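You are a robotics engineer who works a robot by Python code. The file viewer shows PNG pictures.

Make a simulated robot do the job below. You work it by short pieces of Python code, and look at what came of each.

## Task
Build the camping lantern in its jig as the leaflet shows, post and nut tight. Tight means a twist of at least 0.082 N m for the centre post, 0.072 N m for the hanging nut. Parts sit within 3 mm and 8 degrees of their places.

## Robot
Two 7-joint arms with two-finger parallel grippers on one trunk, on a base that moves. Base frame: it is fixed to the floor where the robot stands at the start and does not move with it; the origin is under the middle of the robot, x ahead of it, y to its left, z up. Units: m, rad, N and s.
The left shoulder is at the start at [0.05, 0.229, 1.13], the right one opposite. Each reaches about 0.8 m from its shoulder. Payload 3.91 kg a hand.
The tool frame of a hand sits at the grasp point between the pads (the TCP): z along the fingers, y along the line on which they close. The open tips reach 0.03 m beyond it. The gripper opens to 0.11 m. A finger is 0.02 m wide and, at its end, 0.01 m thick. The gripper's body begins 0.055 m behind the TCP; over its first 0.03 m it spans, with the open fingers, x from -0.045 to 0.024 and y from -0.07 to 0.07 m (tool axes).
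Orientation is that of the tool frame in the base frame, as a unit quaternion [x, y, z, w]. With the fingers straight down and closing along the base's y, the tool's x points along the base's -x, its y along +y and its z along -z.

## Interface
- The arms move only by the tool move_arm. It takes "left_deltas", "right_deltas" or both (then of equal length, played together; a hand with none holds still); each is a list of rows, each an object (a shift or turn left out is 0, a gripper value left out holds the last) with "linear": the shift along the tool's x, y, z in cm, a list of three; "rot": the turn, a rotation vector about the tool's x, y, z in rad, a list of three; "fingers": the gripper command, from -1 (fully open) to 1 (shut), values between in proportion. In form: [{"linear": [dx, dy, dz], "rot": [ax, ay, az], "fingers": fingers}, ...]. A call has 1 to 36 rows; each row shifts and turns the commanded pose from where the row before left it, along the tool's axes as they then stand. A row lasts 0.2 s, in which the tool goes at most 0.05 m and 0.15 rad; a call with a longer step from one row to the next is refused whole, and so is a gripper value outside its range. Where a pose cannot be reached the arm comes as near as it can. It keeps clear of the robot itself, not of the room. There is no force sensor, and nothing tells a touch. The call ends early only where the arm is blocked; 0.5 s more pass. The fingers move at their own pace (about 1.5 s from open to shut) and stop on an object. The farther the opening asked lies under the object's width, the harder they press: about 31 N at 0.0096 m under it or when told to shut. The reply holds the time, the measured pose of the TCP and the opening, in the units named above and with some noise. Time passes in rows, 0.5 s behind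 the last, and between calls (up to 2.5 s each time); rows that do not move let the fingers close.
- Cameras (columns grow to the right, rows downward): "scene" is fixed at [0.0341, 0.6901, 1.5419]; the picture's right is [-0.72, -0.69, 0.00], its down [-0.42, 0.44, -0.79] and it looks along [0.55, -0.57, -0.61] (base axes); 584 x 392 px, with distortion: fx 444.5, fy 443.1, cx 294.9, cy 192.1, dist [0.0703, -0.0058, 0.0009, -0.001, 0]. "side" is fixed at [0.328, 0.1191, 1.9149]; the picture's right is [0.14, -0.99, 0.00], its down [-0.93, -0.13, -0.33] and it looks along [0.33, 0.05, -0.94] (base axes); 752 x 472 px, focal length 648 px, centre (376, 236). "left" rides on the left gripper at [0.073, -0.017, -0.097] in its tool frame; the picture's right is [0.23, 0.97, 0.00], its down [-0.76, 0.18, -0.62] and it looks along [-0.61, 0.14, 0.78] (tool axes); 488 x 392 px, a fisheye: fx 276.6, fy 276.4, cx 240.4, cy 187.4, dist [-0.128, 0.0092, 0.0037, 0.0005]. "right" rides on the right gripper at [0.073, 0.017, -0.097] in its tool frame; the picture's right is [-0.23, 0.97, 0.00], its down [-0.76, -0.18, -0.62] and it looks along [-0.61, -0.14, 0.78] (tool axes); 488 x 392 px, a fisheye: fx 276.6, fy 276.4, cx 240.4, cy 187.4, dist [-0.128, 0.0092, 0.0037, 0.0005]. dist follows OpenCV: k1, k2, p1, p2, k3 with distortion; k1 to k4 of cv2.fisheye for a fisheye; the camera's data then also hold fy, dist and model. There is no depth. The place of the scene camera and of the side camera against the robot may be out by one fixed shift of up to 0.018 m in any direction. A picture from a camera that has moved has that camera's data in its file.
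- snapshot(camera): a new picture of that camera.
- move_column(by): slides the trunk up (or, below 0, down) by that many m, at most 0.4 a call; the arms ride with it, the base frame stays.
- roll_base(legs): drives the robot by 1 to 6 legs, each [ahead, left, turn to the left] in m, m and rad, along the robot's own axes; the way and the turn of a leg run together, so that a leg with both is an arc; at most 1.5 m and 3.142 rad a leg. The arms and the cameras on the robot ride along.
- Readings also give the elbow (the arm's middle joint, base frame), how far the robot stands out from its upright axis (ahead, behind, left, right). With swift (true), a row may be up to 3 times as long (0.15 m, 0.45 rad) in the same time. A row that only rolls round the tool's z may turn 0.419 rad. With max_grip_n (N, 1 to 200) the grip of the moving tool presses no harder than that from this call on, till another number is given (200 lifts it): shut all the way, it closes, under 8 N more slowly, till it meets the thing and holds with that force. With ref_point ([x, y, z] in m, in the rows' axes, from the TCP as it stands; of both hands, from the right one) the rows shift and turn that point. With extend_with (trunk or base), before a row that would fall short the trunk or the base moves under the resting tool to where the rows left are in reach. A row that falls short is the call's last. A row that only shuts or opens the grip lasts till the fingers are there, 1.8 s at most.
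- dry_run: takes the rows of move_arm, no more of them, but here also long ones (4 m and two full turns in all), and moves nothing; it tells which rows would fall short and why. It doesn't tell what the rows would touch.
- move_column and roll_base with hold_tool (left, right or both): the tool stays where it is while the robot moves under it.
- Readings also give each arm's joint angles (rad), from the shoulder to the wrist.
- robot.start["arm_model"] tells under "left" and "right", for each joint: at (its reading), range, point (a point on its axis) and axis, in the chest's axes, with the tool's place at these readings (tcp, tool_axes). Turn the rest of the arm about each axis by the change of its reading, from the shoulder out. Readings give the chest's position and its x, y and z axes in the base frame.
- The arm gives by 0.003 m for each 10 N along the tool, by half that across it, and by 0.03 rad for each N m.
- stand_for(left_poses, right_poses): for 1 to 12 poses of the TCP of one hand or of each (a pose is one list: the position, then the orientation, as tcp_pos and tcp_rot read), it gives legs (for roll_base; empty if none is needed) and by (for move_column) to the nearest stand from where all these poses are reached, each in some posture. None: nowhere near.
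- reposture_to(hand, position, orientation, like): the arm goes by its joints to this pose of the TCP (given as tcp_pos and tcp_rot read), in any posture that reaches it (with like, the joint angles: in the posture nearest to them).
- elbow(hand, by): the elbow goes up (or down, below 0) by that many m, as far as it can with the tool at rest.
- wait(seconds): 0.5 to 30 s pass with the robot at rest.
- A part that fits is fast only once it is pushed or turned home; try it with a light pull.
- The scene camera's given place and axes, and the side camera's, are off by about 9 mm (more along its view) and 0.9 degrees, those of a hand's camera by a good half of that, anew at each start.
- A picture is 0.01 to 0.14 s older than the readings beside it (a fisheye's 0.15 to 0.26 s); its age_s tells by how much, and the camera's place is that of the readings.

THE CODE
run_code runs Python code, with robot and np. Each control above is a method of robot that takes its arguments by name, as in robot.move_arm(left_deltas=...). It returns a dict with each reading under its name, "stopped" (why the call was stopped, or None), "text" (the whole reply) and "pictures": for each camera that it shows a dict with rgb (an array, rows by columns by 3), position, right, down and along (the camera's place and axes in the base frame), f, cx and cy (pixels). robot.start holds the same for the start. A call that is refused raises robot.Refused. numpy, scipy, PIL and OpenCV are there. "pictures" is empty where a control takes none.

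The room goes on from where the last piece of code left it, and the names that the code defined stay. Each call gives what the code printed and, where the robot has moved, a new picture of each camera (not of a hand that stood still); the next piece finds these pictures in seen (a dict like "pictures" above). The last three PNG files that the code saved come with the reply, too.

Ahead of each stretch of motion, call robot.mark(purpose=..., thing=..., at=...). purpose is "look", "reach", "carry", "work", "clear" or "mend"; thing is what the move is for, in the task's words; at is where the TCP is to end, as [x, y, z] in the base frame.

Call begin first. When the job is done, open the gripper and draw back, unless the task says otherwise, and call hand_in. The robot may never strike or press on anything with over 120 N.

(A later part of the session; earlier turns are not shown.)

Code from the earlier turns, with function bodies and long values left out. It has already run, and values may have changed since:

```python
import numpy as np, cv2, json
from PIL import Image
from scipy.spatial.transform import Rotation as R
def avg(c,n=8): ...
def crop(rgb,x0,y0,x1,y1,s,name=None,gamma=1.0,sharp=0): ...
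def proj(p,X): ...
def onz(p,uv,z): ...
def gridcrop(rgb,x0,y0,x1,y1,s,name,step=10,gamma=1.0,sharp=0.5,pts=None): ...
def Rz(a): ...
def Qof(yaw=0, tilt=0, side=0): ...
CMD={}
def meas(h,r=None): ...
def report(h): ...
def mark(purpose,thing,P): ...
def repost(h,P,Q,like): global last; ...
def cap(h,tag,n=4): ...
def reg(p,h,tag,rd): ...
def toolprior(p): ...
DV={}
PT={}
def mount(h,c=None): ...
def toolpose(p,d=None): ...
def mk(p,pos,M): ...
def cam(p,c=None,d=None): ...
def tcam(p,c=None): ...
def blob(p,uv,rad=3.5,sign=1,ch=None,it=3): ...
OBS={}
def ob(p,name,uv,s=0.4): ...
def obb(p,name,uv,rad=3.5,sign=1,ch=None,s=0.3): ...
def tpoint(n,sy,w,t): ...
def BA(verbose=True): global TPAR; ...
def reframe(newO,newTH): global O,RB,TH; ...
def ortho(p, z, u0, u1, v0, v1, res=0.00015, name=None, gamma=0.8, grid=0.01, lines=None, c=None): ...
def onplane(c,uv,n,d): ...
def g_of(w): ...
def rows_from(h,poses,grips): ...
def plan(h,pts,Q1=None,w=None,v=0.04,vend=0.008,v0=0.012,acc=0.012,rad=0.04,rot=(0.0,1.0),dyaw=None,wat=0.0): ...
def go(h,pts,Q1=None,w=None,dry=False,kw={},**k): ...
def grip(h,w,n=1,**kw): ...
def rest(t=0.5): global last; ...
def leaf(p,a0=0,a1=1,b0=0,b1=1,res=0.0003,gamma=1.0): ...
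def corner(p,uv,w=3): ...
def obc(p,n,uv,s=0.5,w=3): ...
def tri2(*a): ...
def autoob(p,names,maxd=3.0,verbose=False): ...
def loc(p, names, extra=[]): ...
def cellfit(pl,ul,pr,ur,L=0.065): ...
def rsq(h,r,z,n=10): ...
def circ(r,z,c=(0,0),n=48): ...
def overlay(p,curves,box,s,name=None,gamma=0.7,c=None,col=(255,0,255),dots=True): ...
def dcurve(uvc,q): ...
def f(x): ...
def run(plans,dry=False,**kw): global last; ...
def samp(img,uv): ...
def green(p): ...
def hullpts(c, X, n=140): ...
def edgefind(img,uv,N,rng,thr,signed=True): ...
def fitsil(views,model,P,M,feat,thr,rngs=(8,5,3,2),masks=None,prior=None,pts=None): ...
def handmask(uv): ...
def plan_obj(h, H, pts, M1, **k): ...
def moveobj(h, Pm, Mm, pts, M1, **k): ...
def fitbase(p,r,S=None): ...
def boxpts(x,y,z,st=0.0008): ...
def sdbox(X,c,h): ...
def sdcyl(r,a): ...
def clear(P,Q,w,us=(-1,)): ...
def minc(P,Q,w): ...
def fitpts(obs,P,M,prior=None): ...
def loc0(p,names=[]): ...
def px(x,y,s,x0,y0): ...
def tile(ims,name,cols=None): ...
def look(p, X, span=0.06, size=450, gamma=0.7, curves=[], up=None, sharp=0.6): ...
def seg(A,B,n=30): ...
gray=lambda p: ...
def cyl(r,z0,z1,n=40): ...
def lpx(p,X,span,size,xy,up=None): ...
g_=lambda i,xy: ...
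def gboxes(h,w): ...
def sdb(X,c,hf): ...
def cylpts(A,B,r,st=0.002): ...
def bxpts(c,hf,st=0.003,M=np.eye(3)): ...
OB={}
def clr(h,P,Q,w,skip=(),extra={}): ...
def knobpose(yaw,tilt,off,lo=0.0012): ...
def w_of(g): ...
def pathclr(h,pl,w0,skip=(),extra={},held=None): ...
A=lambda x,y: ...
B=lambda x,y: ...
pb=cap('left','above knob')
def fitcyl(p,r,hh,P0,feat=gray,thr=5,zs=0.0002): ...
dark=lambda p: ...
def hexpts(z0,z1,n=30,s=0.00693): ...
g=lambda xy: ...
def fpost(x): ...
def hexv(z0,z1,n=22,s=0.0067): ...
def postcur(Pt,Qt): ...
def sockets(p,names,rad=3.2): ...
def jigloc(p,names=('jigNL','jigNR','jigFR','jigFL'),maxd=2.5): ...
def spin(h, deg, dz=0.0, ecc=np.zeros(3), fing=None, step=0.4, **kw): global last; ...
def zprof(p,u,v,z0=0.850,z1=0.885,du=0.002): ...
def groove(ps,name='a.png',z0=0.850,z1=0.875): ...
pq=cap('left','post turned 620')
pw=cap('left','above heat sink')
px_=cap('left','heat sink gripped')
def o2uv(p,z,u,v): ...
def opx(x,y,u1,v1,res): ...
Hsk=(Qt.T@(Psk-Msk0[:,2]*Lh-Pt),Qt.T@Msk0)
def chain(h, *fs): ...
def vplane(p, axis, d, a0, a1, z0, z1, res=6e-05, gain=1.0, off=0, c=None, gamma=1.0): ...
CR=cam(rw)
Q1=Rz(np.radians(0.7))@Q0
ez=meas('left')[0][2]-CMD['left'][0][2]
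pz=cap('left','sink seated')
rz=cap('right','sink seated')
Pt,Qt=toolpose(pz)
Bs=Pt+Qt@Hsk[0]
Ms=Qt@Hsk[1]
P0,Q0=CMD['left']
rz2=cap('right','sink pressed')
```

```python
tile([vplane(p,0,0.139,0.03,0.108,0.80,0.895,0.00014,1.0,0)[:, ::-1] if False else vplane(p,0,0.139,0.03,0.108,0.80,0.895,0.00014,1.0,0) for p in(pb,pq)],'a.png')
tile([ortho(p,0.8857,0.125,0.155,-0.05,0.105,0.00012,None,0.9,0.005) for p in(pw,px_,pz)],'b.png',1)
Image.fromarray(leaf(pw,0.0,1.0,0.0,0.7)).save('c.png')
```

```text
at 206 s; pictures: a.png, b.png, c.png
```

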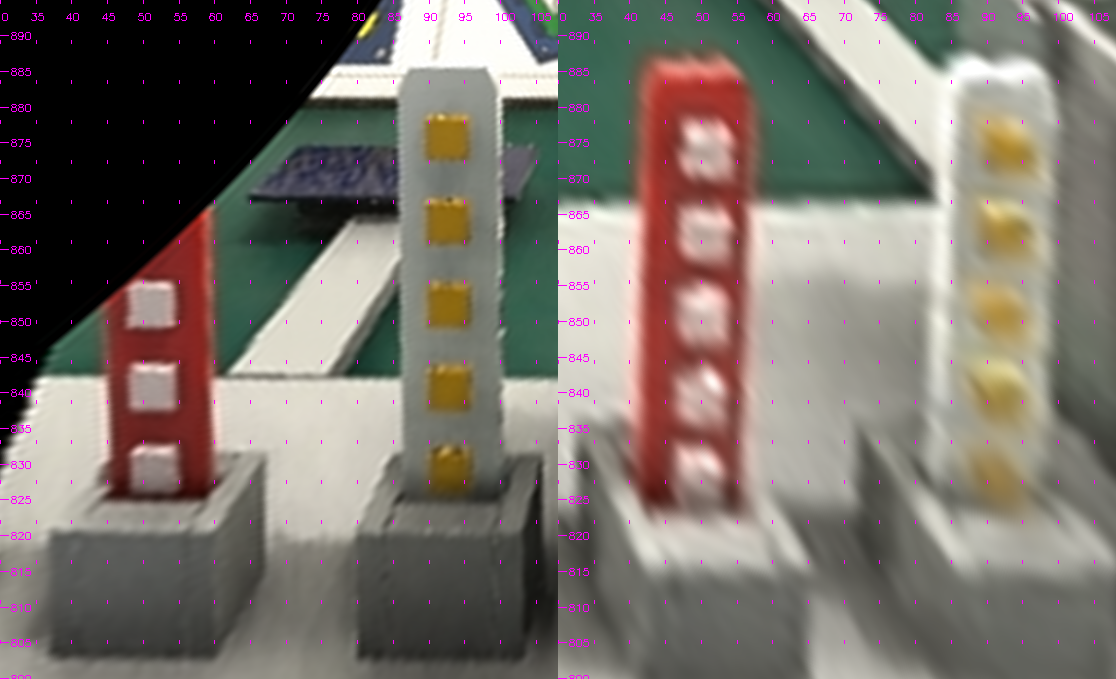

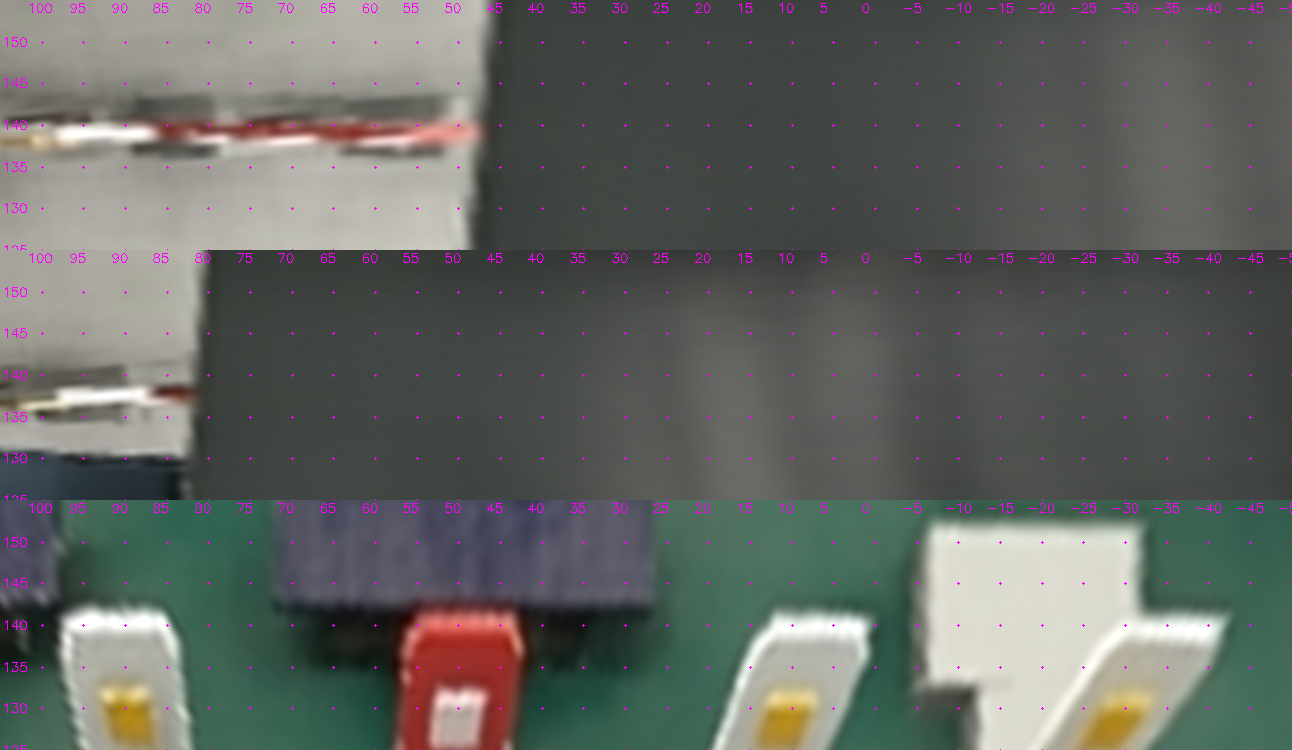

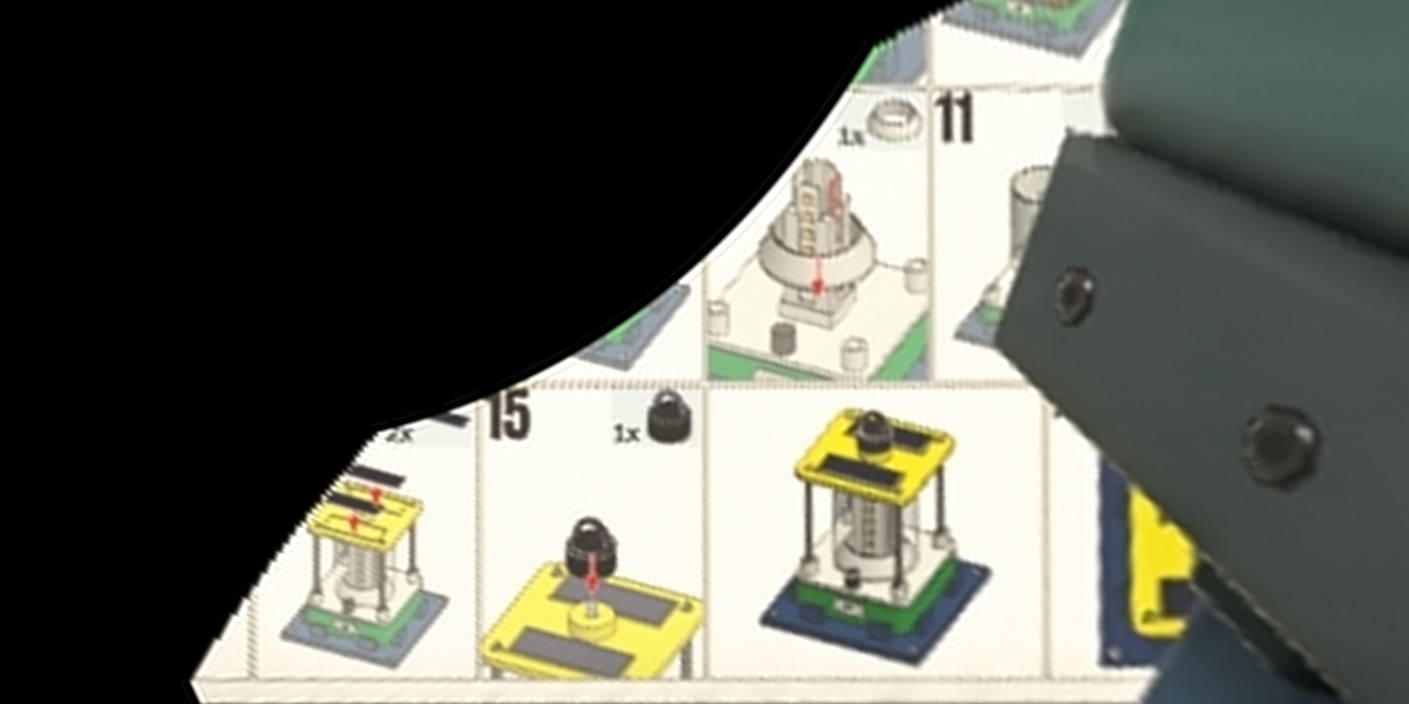

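```python
P0,Q0=CMD['left']
mark('clear','heat sink',[P0[0],P0[1],0.955])
run({'left':([(P0+[0,0,0.004],Q0),(P0+[0,0,0.0065],Q0),(P0+[0,0,0.0065],Q0),(P0+[0,0,0.007],Q0),(P0+[0,0,0.008],Q0),(P0+[0,0,0.009],Q0),(P0+[0,0,0.02],Q0),(P0+[0,0,0.035],Q0)],[1,1]+[g_of(0.044)]*6)},max_grip_n=200)
rest(0.5)
pA=cap('left','sink released'); rA=cap('right','sink released'); jigloc(pA)
tile([vplane(rA,1,-0.0135,-0.02,0.022,0.838,0.93,0.00013,1.3,20,c=dict(CR,rgb=rA['rgb'])),ortho(pA,0.9152,-0.02,0.022,-0.02,0.022,0.00006,None,1.0,0.005)],'a.png')
```

```text
left t 207.8 cmd [0.0033 0.0023 0.9554] meas-cmd mm [-0.7  0.8  1.3] rot mrad [-2.  1. -0.] w 0.044 q [1.714, 0.339, -1.663, 1.986, 1.682, -1.48, 0.051] stopped None
jigNR [0.8 0.9]; jigFL [-1.2 -2.1]; 
tool [  3.5   2.5 956.3] fit-cmd [0.2 0.2 0.8] rot [-1.7 -0.1 -8.2] rms 0.74
at 208 s; pictures: scene, left, side, a.png
```

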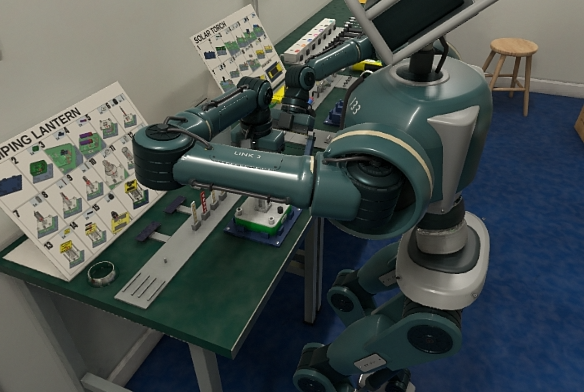

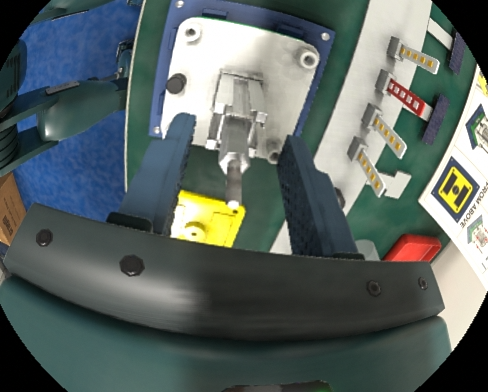

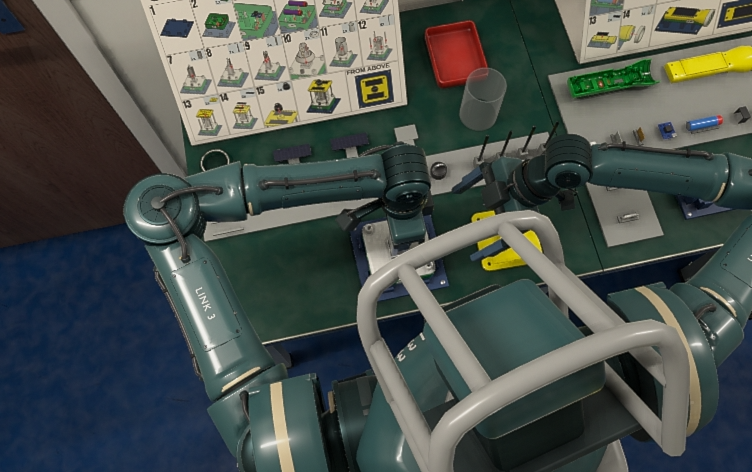

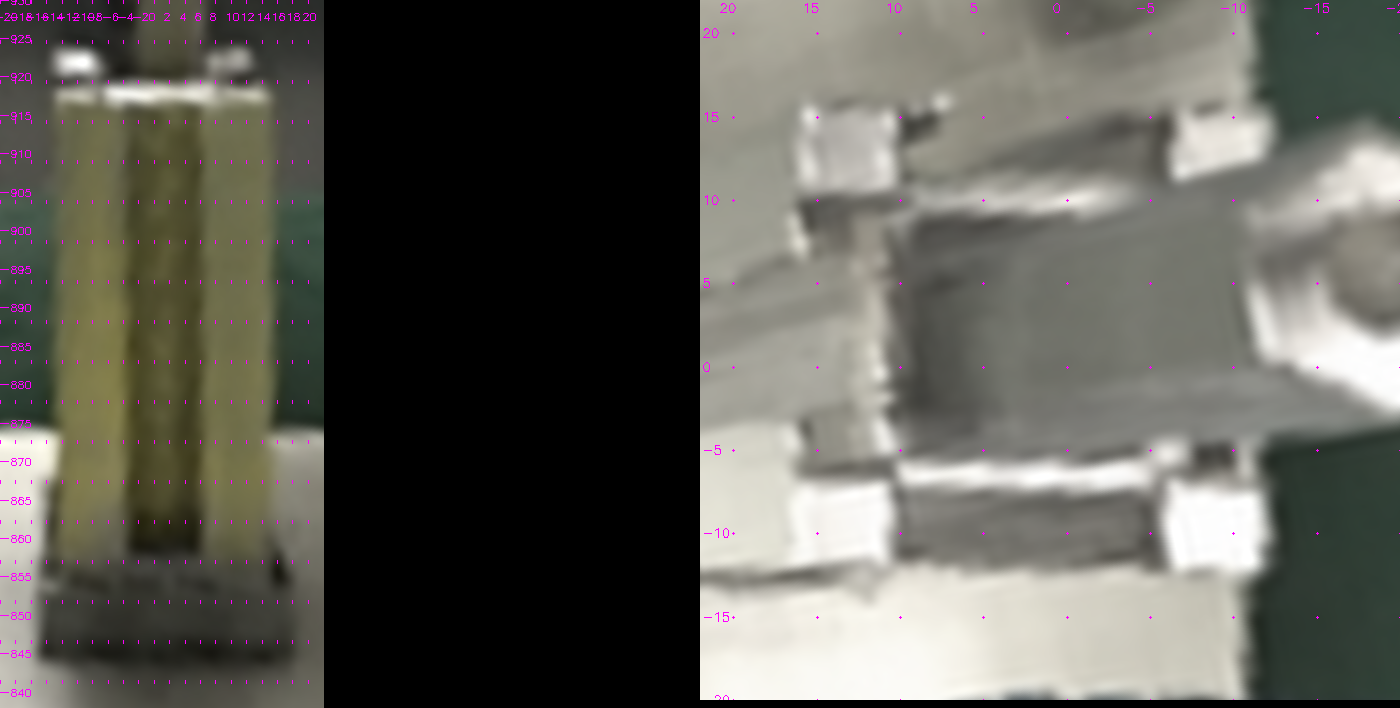

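```python
SK=np.array([0.0015,0.0016,0.9152])
OB['sink']=bxpts([SK[0],SK[1],0.880],np.array([0.0142,0.0142,0.0355]))
OB['post']=np.r_[cylpts([*SK[:2],0.845],[*SK[:2],0.9485],0.0067),cylpts([*SK[:2],0.9485],[*SK[:2],0.975],0.003)]
for k,v in zip('1234',(0.0907,0.0491,0.0076,-0.0342)): OB['led'+k]=bxpts([0.139,v,0.846],np.array([0.001,0.007,0.0395]),0.002)
def yawof(Q): return float(np.degrees(np.arctan2(-Q[1,0],-Q[0,0])))
G=np.array([0.139-0.0078,0.0495,0.9007]); e=np.array([-0.001,0,0.0008])
mark('reach','red LED strip',G)
P0,Q0=CMD['left']
pl=plan('left',[P0+[0,0,0.07],[0.06,0.025,1.025],G-e+[0,0,0.06],G-e],Qof(-180),w=0.027,v=0.035,vend=0.005,rad=0.02,dyaw=np.radians(-180-yawof(Q0)),rot=(0,0.8),wat=0.35)
print(len(pl[0]),pathclr('left',pl,0.027)); print([(np.round(p,3).tolist(),round(yawof(q)),round(w_of(g),3) if g is not None else None) for (p,q),g in zip(*pl)])
run({'left':pl},dry=True)
```

```text
14 [(5.2, 'post', 'tip', [0.003, 0.002, 0.973]), (6.1, 'led2', 'tip', [0.132, 0.05, 0.911]), (10.7, 'led1', 'tip', [0.132, 0.05, 0.911]), (11.4, 'led3', 'tip', [0.132, 0.05, 0.911])]
[([0.003, 0.002, 0.973], -97, None), ([0.003, 0.002, 0.993], -105, None), ([0.004, 0.003, 1.013], -113, None), ([0.017, 0.008, 1.025], -121, None), ([0.036, 0.015, 1.025], -129, None), ([0.054, 0.023, 1.023], -137, 0.027), ([0.071, 0.029, 1.015], -145, 0.027), ([0.085, 0.034, 1.002], -153, 0.027), ([0.1, 0.039, 0.989], -161, 0.027), ([0.114, 0.043, 0.976], -169, 0.027), ([0.127, 0.048, 0.961], -177, 0.027), ([0.132, 0.05, 0.934], -180, 0.027), ([0.132, 0.05, 0.911], -180, 0.027), ([0.132, 0.05, 0.9], -180, 0.027)]
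14 rows every row is in reach
at 208 s; pictures: scene, side
```

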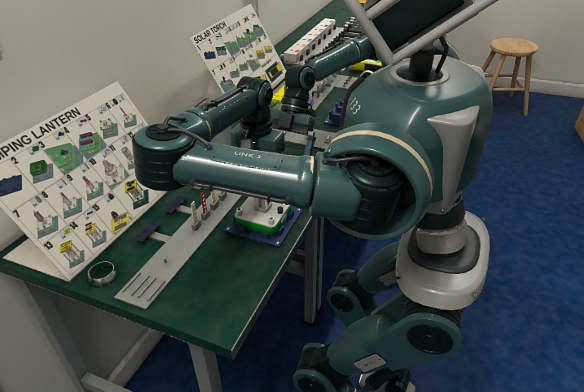

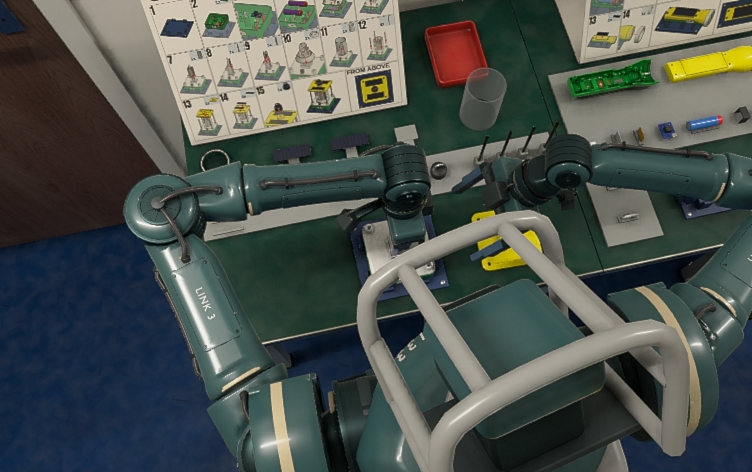

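```python
pl=chain('left',lambda:plan('left',[P0+[0,0,0.07],[0.06,0.025,1.025],G-e+[0,0,0.06],G-e+[0,0,0.022]],Qof(-180),w=0.027,v=0.035,vend=0.012,rad=0.02,dyaw=np.radians(-180-yawof(Q0)),rot=(0,0.92),wat=0.35),
  lambda:plan('left',[G-e],Qof(-180),v=0.01,v0=0.009,vend=0.004))
run({'left':pl}); rest(0.5)
pB=cap('left','at red strip'); rB=cap('right','at red strip'); jigloc(pB)
crop(pB['rgb'],0,0,488,392,2,'a.png',0.8,0.5)
tile([vplane(pB,0,0.140,0.028,0.072,0.82,0.895,0.00011,1.0,0),look(rB,[0.139,0.049,0.87],0.08,680)],'b.png')
```

```text
left t 211.8 cmd [0.1322 0.0495 0.8999] meas-cmd mm [-1.2 -1.3  2.1] rot mrad [-0. -2. -1.] w 0.0267 q [1.52, 0.394, -1.632, 1.578, 1.522, -1.492, -1.965] stopped None
jigFR [ 2.1 -2.5]; 
tool [129.3  49.9 901.3] fit-cmd [-2.9  0.4  1.4] rot [ 0.3 -1.  -1.1] rms 0.3
at 212 s; pictures: scene, left, side, a.png, b.png
```

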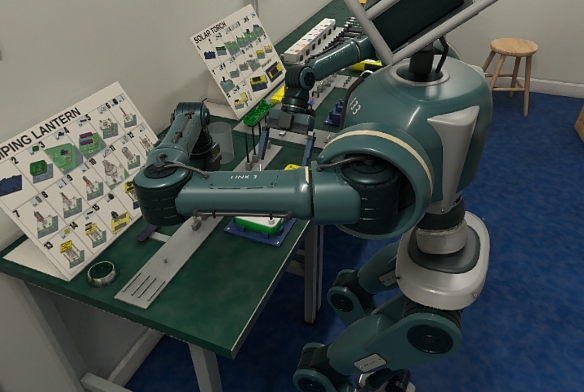

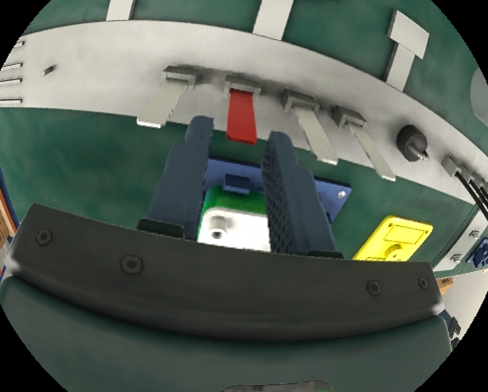

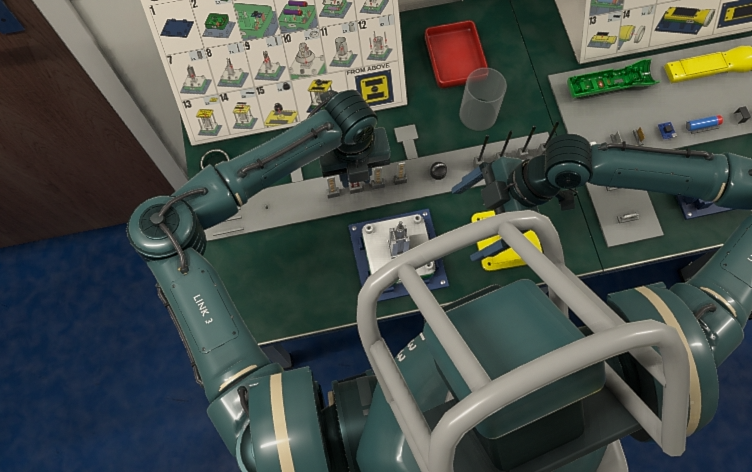

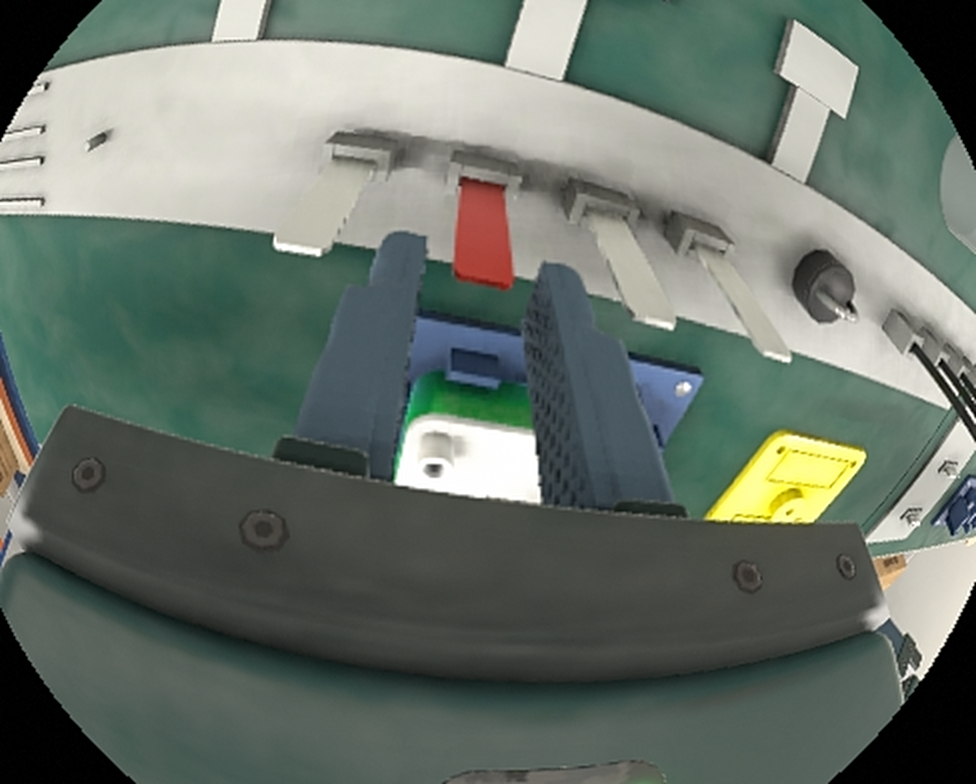

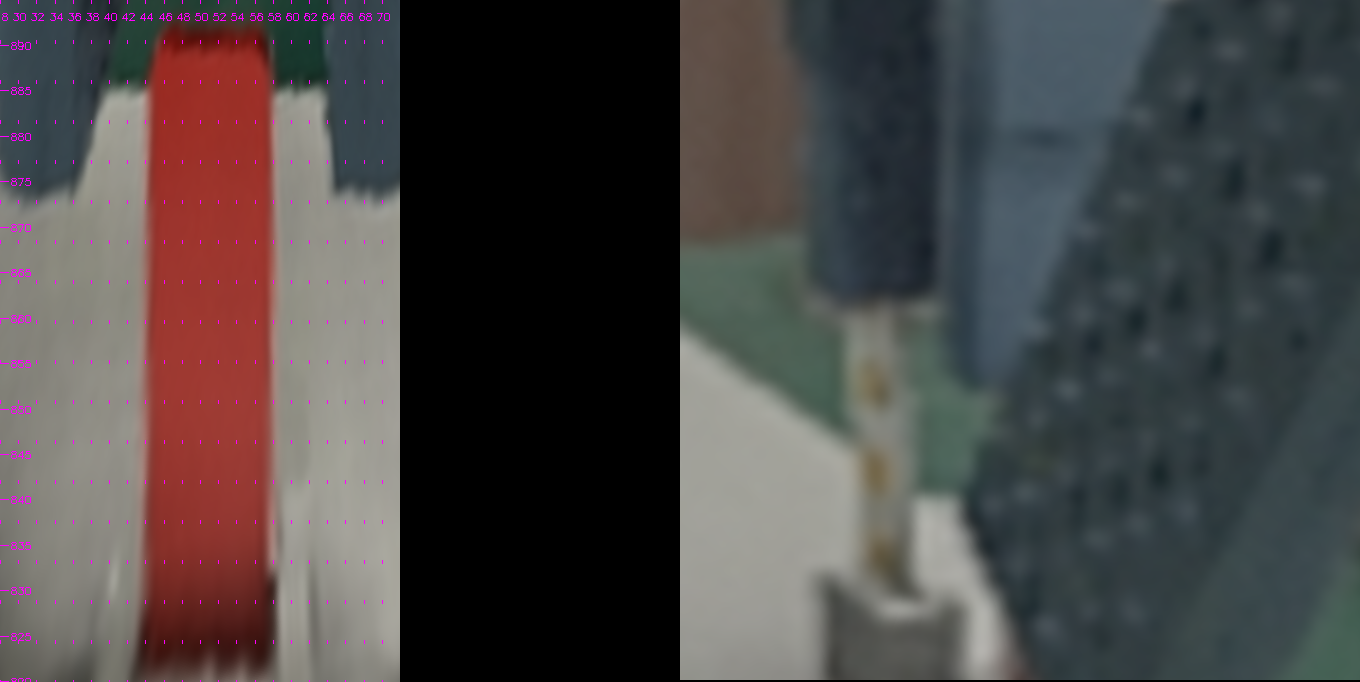

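```python
def reset(p):
    for k in list(OBS):
        if k[0]==p['id']: del OBS[k]
    DV[p['id']]=np.zeros(6)
reset(pB)
gridcrop(pB['rgb'],120,105,410,190,5,'a.png',10,0.8)
tile([vplane(rB,1,0.0255,0.11,0.155,0.86,0.91,0.0001,1.6,10,c=dict(CR,rgb=rB['rgb']))],'b.png')
print(toolpose(pB)[0], [np.round(proj(cam(pB),PT['led'+k][None])[0],1) for k in '1234'])
```

```text
[0.1317 0.0493 0.9011] [array([150.9, 125.6]), array([242.8, 142.1]), array([326.6, 161.6]), array([387.3, 179. ])]
at 212 s; pictures: a.png, b.png
```

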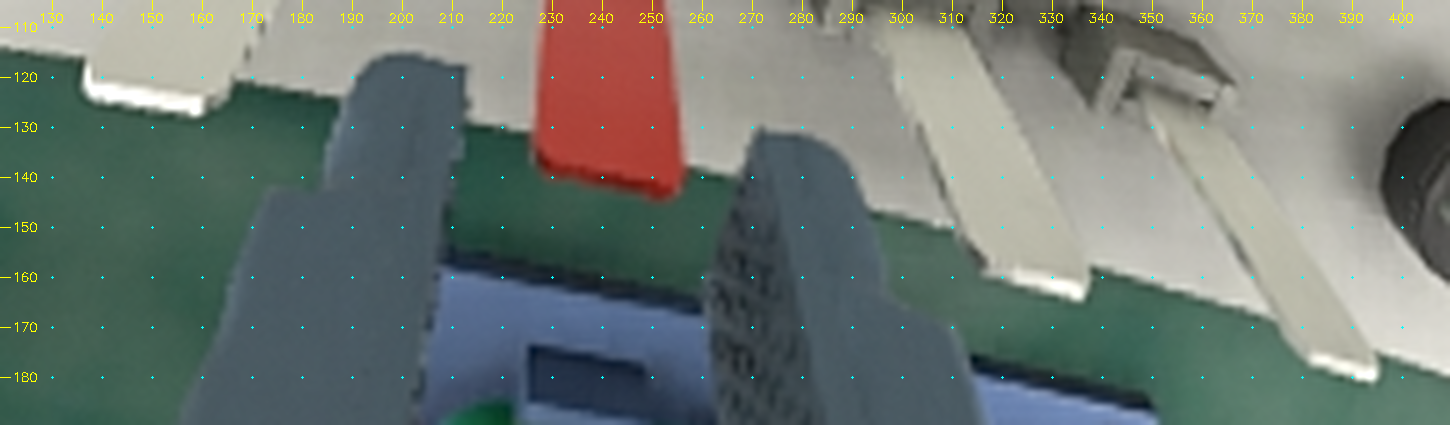

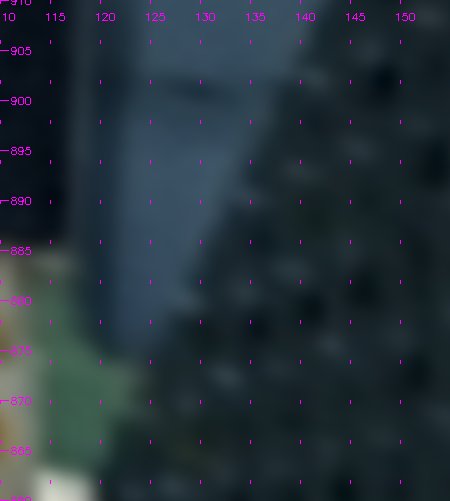

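```python
for k,uv in zip('1234',[(149,124.2),(241.3,140.6),(327,161),(387.8,178)]): ob(pB,'led'+k,uv,0.6)
Pt,Qt=loc(pB,[])
X=onz(cam(pB),np.array([241.3,140.6]),0.8857)[0]; print(X*1e3, Qt.T@(X-Pt)*1e3)
# finger corner as a check of the pads' edge in the tool frame
tc=tcam(pB)
for nm,uv in[('tipL',(212.8,118)),('tipR',(271.5,130.5))]:
    print(nm,onplane(tc,np.array(uv,float),np.array([0,0,1.]),0.030)*1e3)
tile([ortho(pB,0.8857,0.125,0.155,0.025,0.075,0.00005,None,0.9,0.002)],'a.png')
```

```text
tool [131.   48.7 900.6] fit-cmd [-1.2 -0.8  0.7] rot [ 0.2 -1.9  0.1] rms 0.43
[139.2359  49.3351 885.7   ] [ 8.2224 -0.6546 14.9474]
tipL [[  9.3093 -14.7091  30.    ]]
tipR [[ 9.3121 14.5078 30.    ]]
at 212 s; pictures: a.png
```

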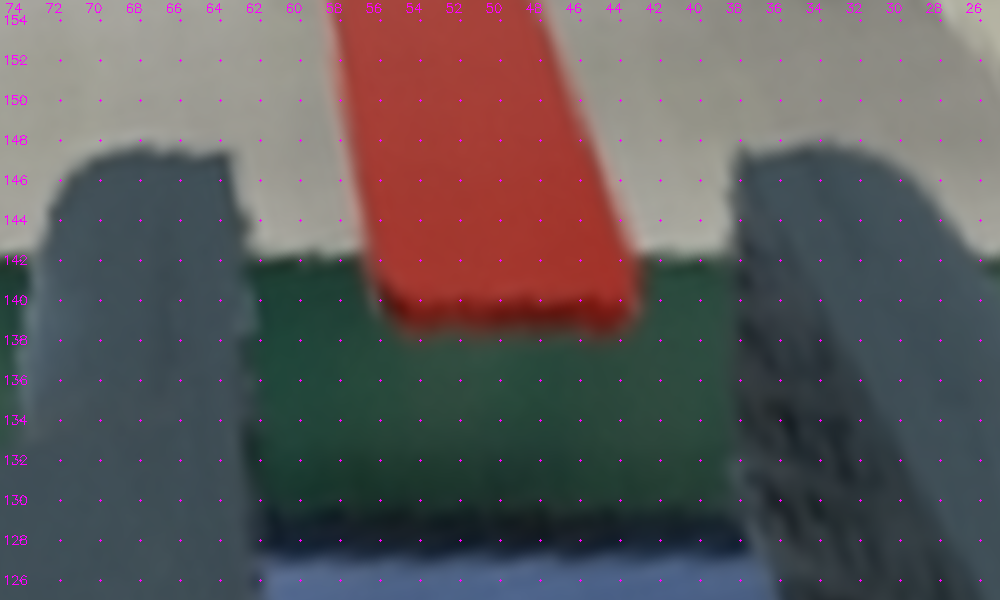

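```python
P0,Q0=CMD['left']
go('left',[P0+[0.0014,0.0006,0]],Q0,w=0.02,v=0.001,v0=0.001,vend=0.001)
grip('left',0,1,max_grip_n=15); rest(0.5)
pC=cap('left','red strip gripped')
gridcrop(pC['rgb'],120,65,410,190,5,'a.png',10,0.8)
```

```text
left t 213.2 cmd [0.1336 0.0501 0.8999] meas-cmd mm [-1.7 -0.9  0.9] rot mrad [-0. -2.  1.] w 0.0195 q [1.52, 0.396, -1.63, 1.574, 1.522, -1.492, -1.969] stopped None
left t 214.1 cmd [0.1336 0.0501 0.8999] meas-cmd mm [-1.8 -1.   0.9] rot mrad [-0. -2. -1.] w 0.0133 q [1.52, 0.394, -1.63, 1.574, 1.522, -1.492, -1.969] stopped None
at 215 s; pictures: scene, left, side, a.png
```

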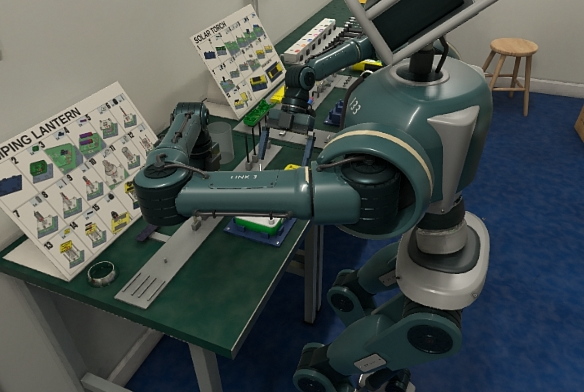

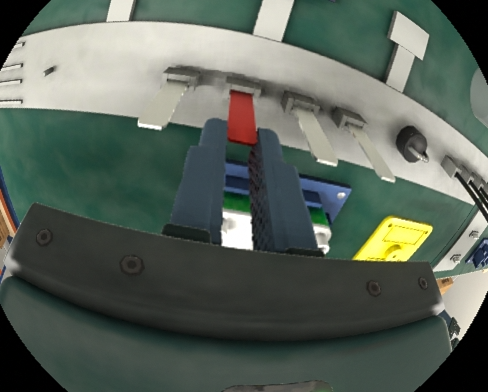

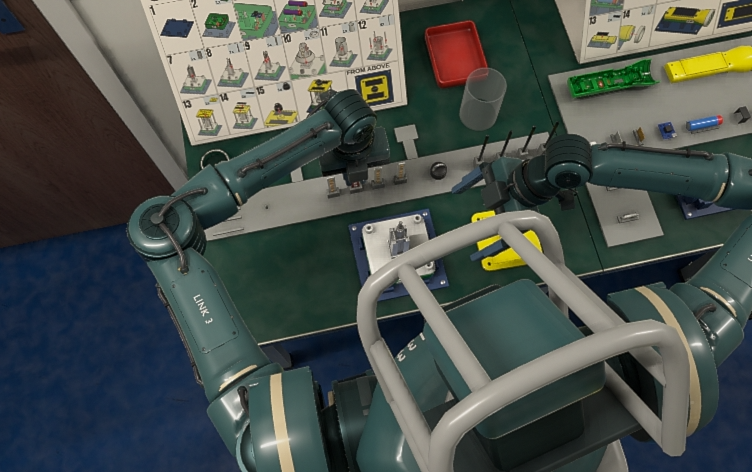

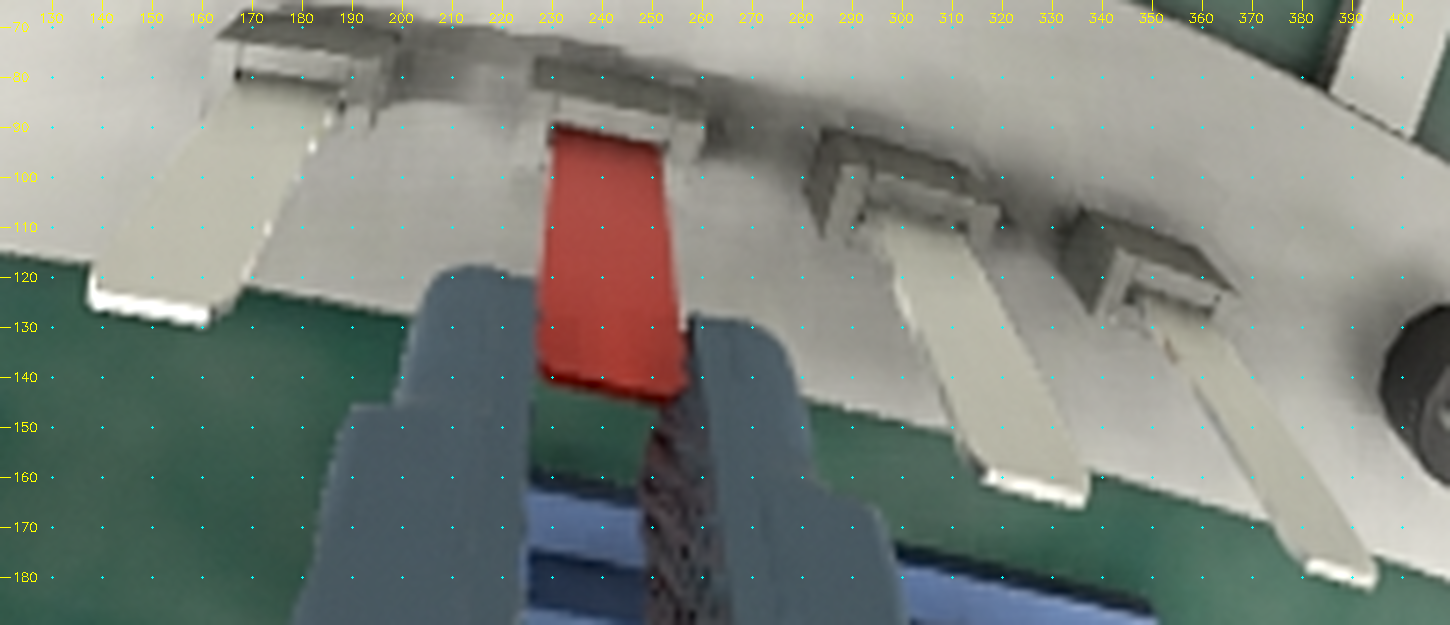

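```python
for k,uv in zip('134',[(150,125.6),(326.5,162),(387.5,179)]): ob(pC,'led'+k,uv,0.6)
Pt,Qt=loc(pC,[])
X=onz(cam(pC),np.array([242.0,142.4]),0.8857)[0]; Lt=Qt.T@(X-Pt); print(X*1e3,Lt*1e3)
Xb=onz(cam(pC),np.array([241.0,91.5]),0.8265)[0]; print(Xb*1e3)
LS=0.078
Hst=(Qt.T@(X-[0,0,LS]-Pt),Qt.T@np.eye(3))      # strip frame: origin at the bottom edge, LEDs face -x
Hst[0][1]=0
del OB['led2']
P0,Q0=CMD['left']; B0=P0+Q0@Hst[0]
SKY=-1.0
def slot(face):   # face: yaw of the strip frame, 0 front, 90 right, -90 left, 180 back
    M=Rz(np.radians(face+SKY)); return SK+M@[-0.0112,0,0],M
T,M1=slot(90); e=np.array([-0.0008,0,0.0008]); Th=T+[0,0,0.005]-e
mark('carry','red LED strip',T+[0,-0.0075,0.035])
pl=chain('left',lambda:plan_obj('left',Hst,[B0+[0,0,0.03]],np.eye(3)@(Q0@Hst[1]),v=0.02,v0=0.005,vend=0.02),
   lambda:plan_obj('left',Hst,[B0+[0,0,0.105],[0.07,-0.005,0.945],Th+[0.012,-0.012,0.018],Th+[0,-0.002,0.008],Th],M1,v=0.03,v0=0.025,vend=0.004,rad=0.018,rot=(0.22,0.88)))
print([(np.round(p+q@Hst[0],3).tolist(),round(yawof(q))) for p,q in pl[0]])
run({'left':pl},dry=True)
```

```text
tool [131.8  49.2 900.8] fit-cmd [-1.8 -0.9  0.9] rot [ 0.1 -0.3  1.7] rms 0.31
[139.0896  49.2974 885.7   ] [ 7.3303 -0.118  15.0964]
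[143.101   49.9976 826.5   ]
[([0.141, 0.05, 0.818], -180), ([0.141, 0.05, 0.837], -180), ([0.141, 0.05, 0.866], -180), ([0.141, 0.05, 0.893], -179), ([0.138, 0.048, 0.907], -171), ([0.13, 0.041, 0.917], -163), ([0.119, 0.033, 0.922], -155), ([0.108, 0.025, 0.927], -147), ([0.097, 0.016, 0.932], -139), ([0.087, 0.008, 0.937], -131), ([0.075, -0.0, 0.942], -123), ([0.062, -0.007, 0.943], -115), ([0.049, -0.011, 0.942], -107), ([0.035, -0.016, 0.94], -99), ([0.021, -0.019, 0.938], -91), ([0.004, -0.013, 0.928], -91), ([0.002, -0.01, 0.919], -91)]
17 rows every row is in reach
at 215 s; pictures: scene, side
```

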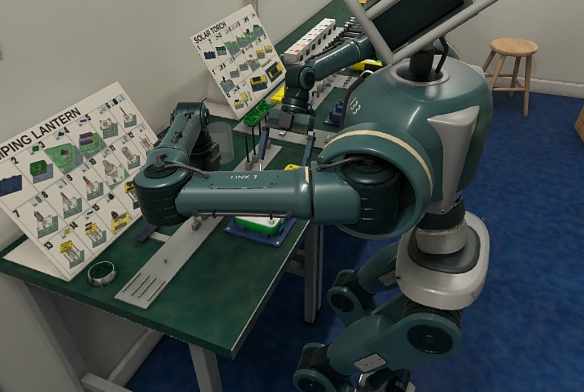

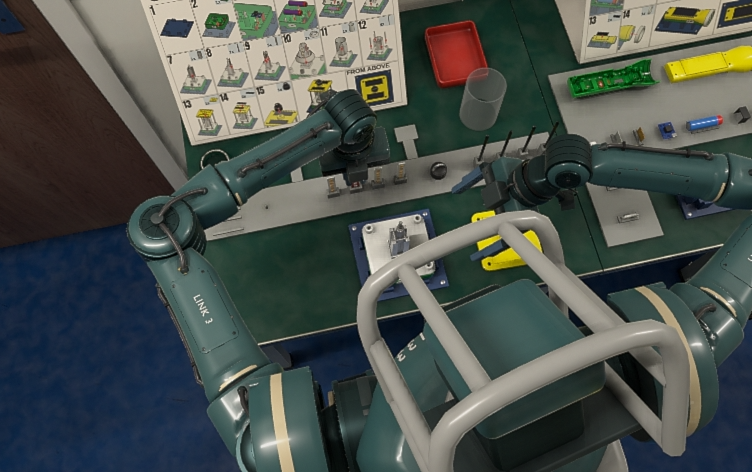

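```python
Th=T+[0,0,0.007]-e
pl=chain('left',lambda:plan_obj('left',Hst,[B0+[0,0,0.03]],(Q0@Hst[1]),v=0.02,v0=0.005,vend=0.02),
   lambda:plan_obj('left',Hst,[B0+[0,0,0.105],[0.07,-0.005,0.945],Th+[0.012,-0.012,0.016],Th+[0,-0.002,0.008],Th],M1,v=0.03,v0=0.025,vend=0.004,rad=0.018,rot=(0.22,0.88)))
run({'left':pl}); rest(0.5)
pD=cap('left','red over slot'); rD=cap('right','red over slot'); jigloc(pD)
Pt,Qt=toolpose(pD); print((Pt+Qt@Hst[0])*1e3,T*1e3)
tile([vplane(rD,1,-0.0105,-0.02,0.022,0.90,0.948,0.00007,1.3,10,c=dict(CR,rgb=rD['rgb'])),crop(pD['rgb'],195,40,290,160,6,None,1.0,0.5)],'a.png')
```

```text
left t 218.4 cmd [ 0.002  -0.0169  1.0145] meas-cmd mm [0.1 0.2 0.8] rot mrad [-1.  2.  2.] w 0.0133 q [1.829, 0.284, -1.573, 1.918, 1.829, -1.552, 0.037] stopped None
jigNR [1.2 1. ]; jigFR [-0.1  0.7]; jigFL [ 0.1 -1.1]; 
tool [   2.   -16.6 1015. ] fit-cmd [-0.   0.3  0.5] rot [-1.5  1.  -0.1] rms 0.76
[  1.995   -9.4253 921.9038] [  1.3045  -9.5983 915.2   ]
at 219 s; pictures: scene, left, side, a.png
```

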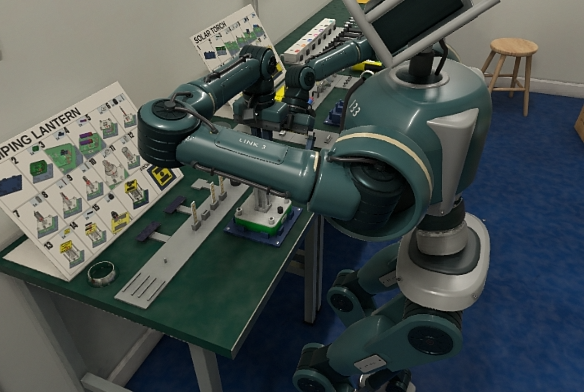

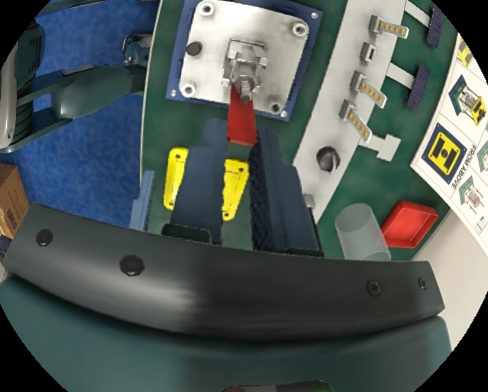

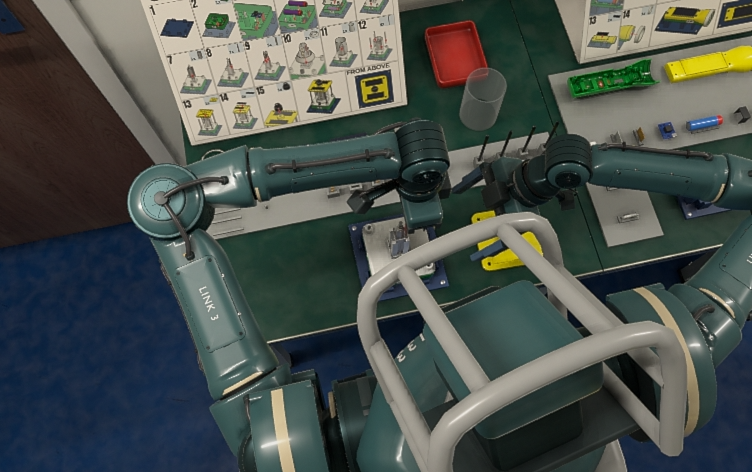

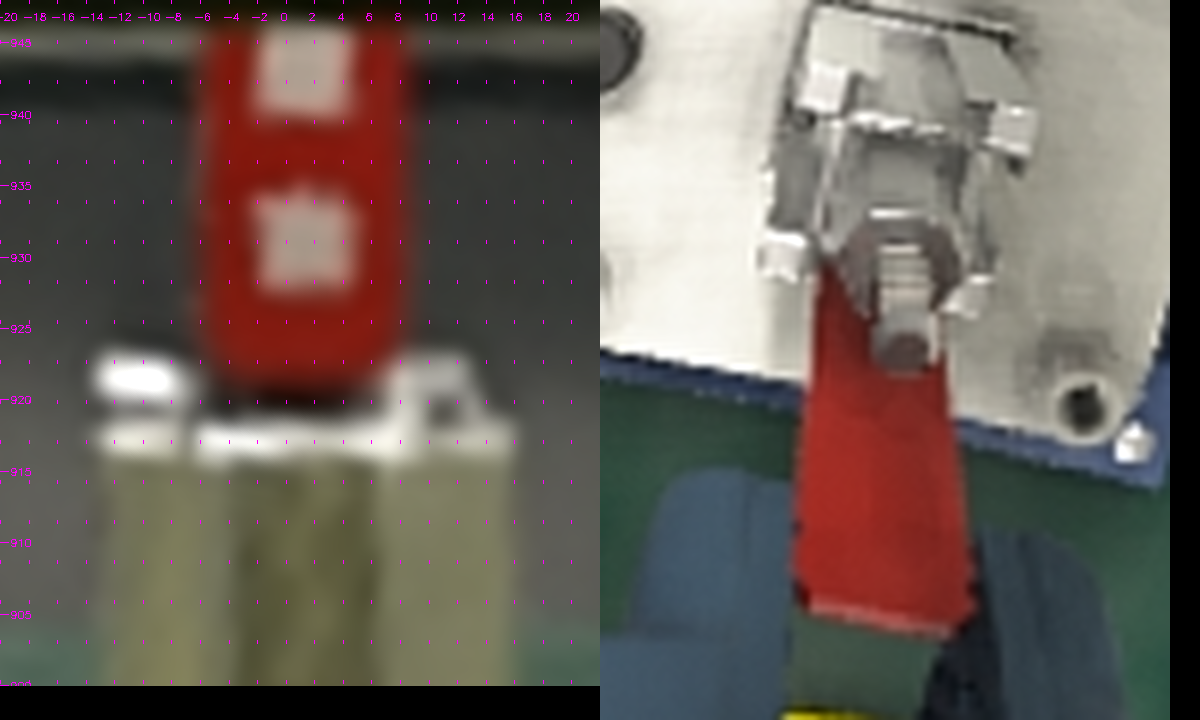

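```python
tile([ortho(pD,z,-0.018,0.02,-0.02,0.02,0.00006,None,0.9,0.002) for z in(0.9152,0.9205)],'a.png')
S7=avg('side',10); reg(S7,'side','red over slot',None)
tile([vplane(S7,0,0.0013,-0.025,0.02,0.90,0.96,0.00009,1.3,20),look(S7,[0.001,-0.005,0.93],0.07,660)],'b.png')
```

```text
at 219 s; pictures: a.png, b.png
```

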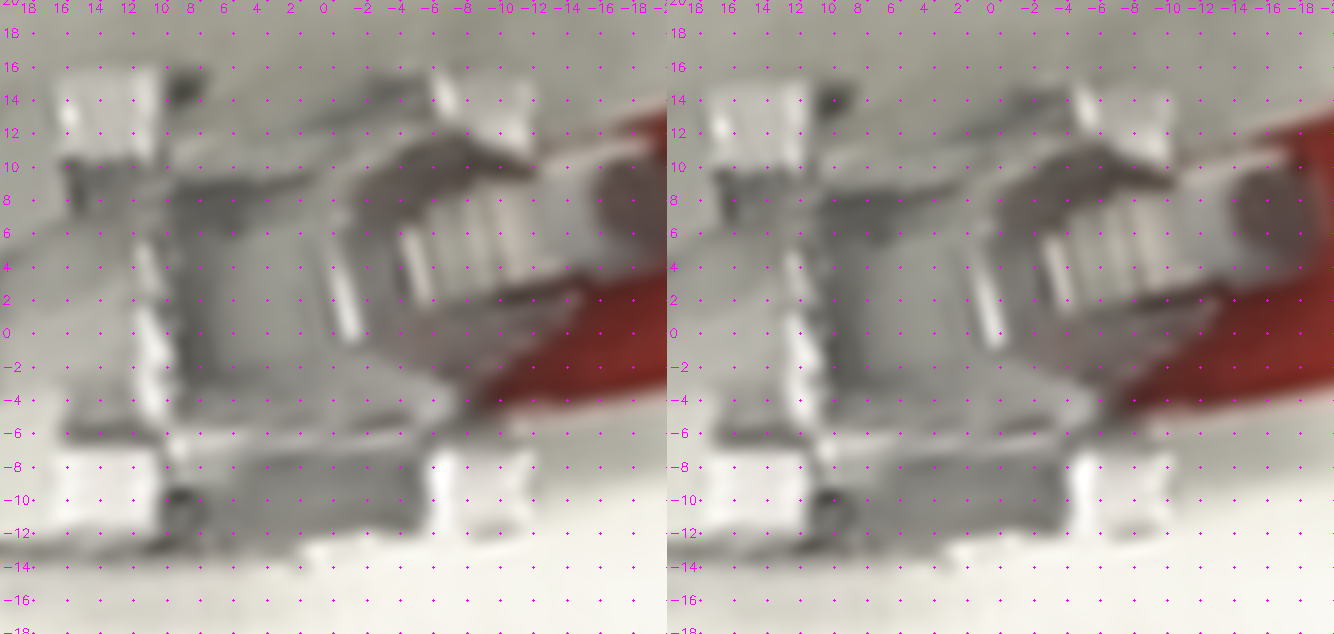

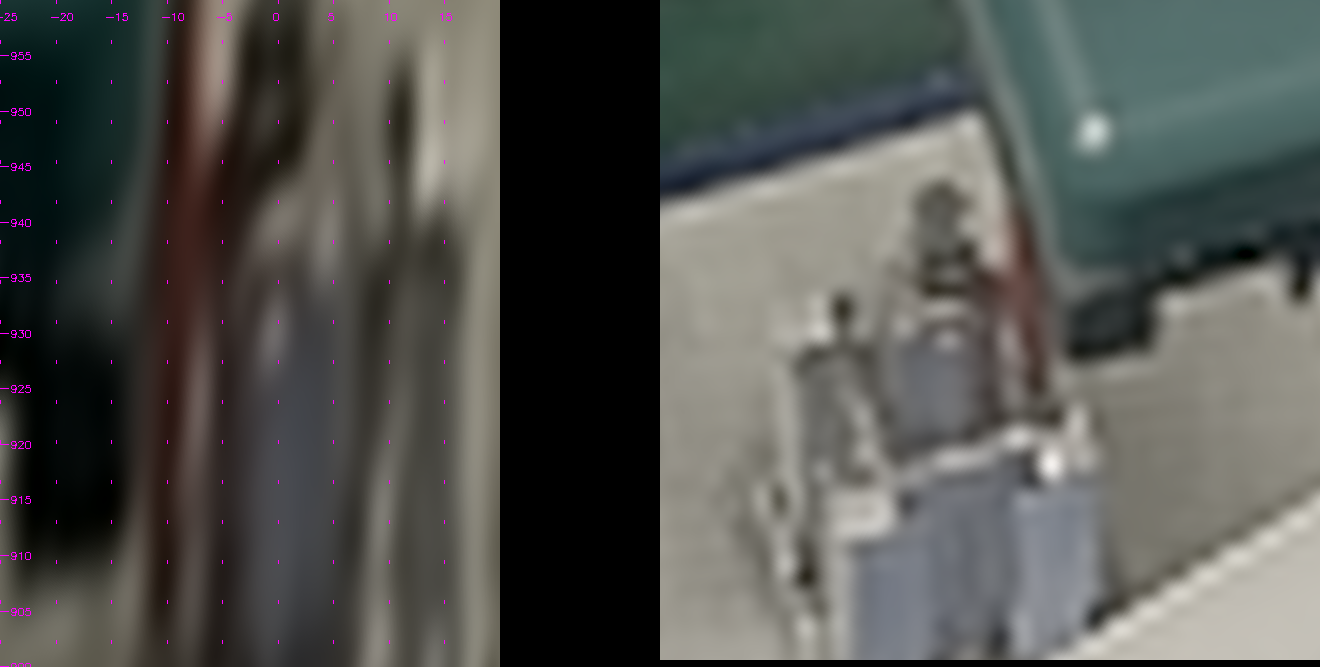

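```python
P0,Q0=CMD['left']
go('left',[P0+[0,0.0001,-0.0105]],Q0,v=0.004,v0=0.003,vend=0.003)
ez=meas('left')[0][2]-CMD['left'][0][2]
if ez<0.0026:
    go('left',[P0+[0,0.0001,-0.059]],Q0,v=0.012,v0=0.006,vend=0.004)
rest(0.5)
pE=cap('left','red in slot'); rE=cap('right','red in slot'); jigloc(pE)
Pt,Qt=toolpose(pE); print((Pt+Qt@Hst[0])*1e3)
tile([vplane(rE,1,-0.0105,-0.022,0.024,0.842,0.948,0.00013,1.3,10,c=dict(CR,rgb=rE['rgb'])),crop(pE['rgb'],185,60,300,200,6,None,1.0,0.5)],'a.png')
```

```text
left t 219.8 cmd [ 0.002  -0.0168  1.004 ] meas-cmd mm [-0.3 -0.1  0.1] rot mrad [-1. -6.  0.] w 0.0133 q [1.813, 0.281, -1.59, 1.929, 1.801, -1.536, 0.045] stopped None
left t 221.1 cmd [ 0.002  -0.0168  0.9555] meas-cmd mm [-0.7 -1.3  1.7] rot mrad [-1. -3.  0.] w 0.0133 q [1.738, 0.276, -1.674, 1.953, 1.696, -1.461, 0.065] stopped None
jigNR [1.  1.3]; jigFR [1.3 0.8]; jigFL [-1.2 -1.7]; 
tool [  1.1 -16.2 956.7] fit-cmd [-0.9  0.6  1.2] rot [ 0.9 -4.2 -7.8] rms 0.78
[  1.6552  -8.8229 863.6112]
at 222 s; pictures: scene, left, side, a.png
```

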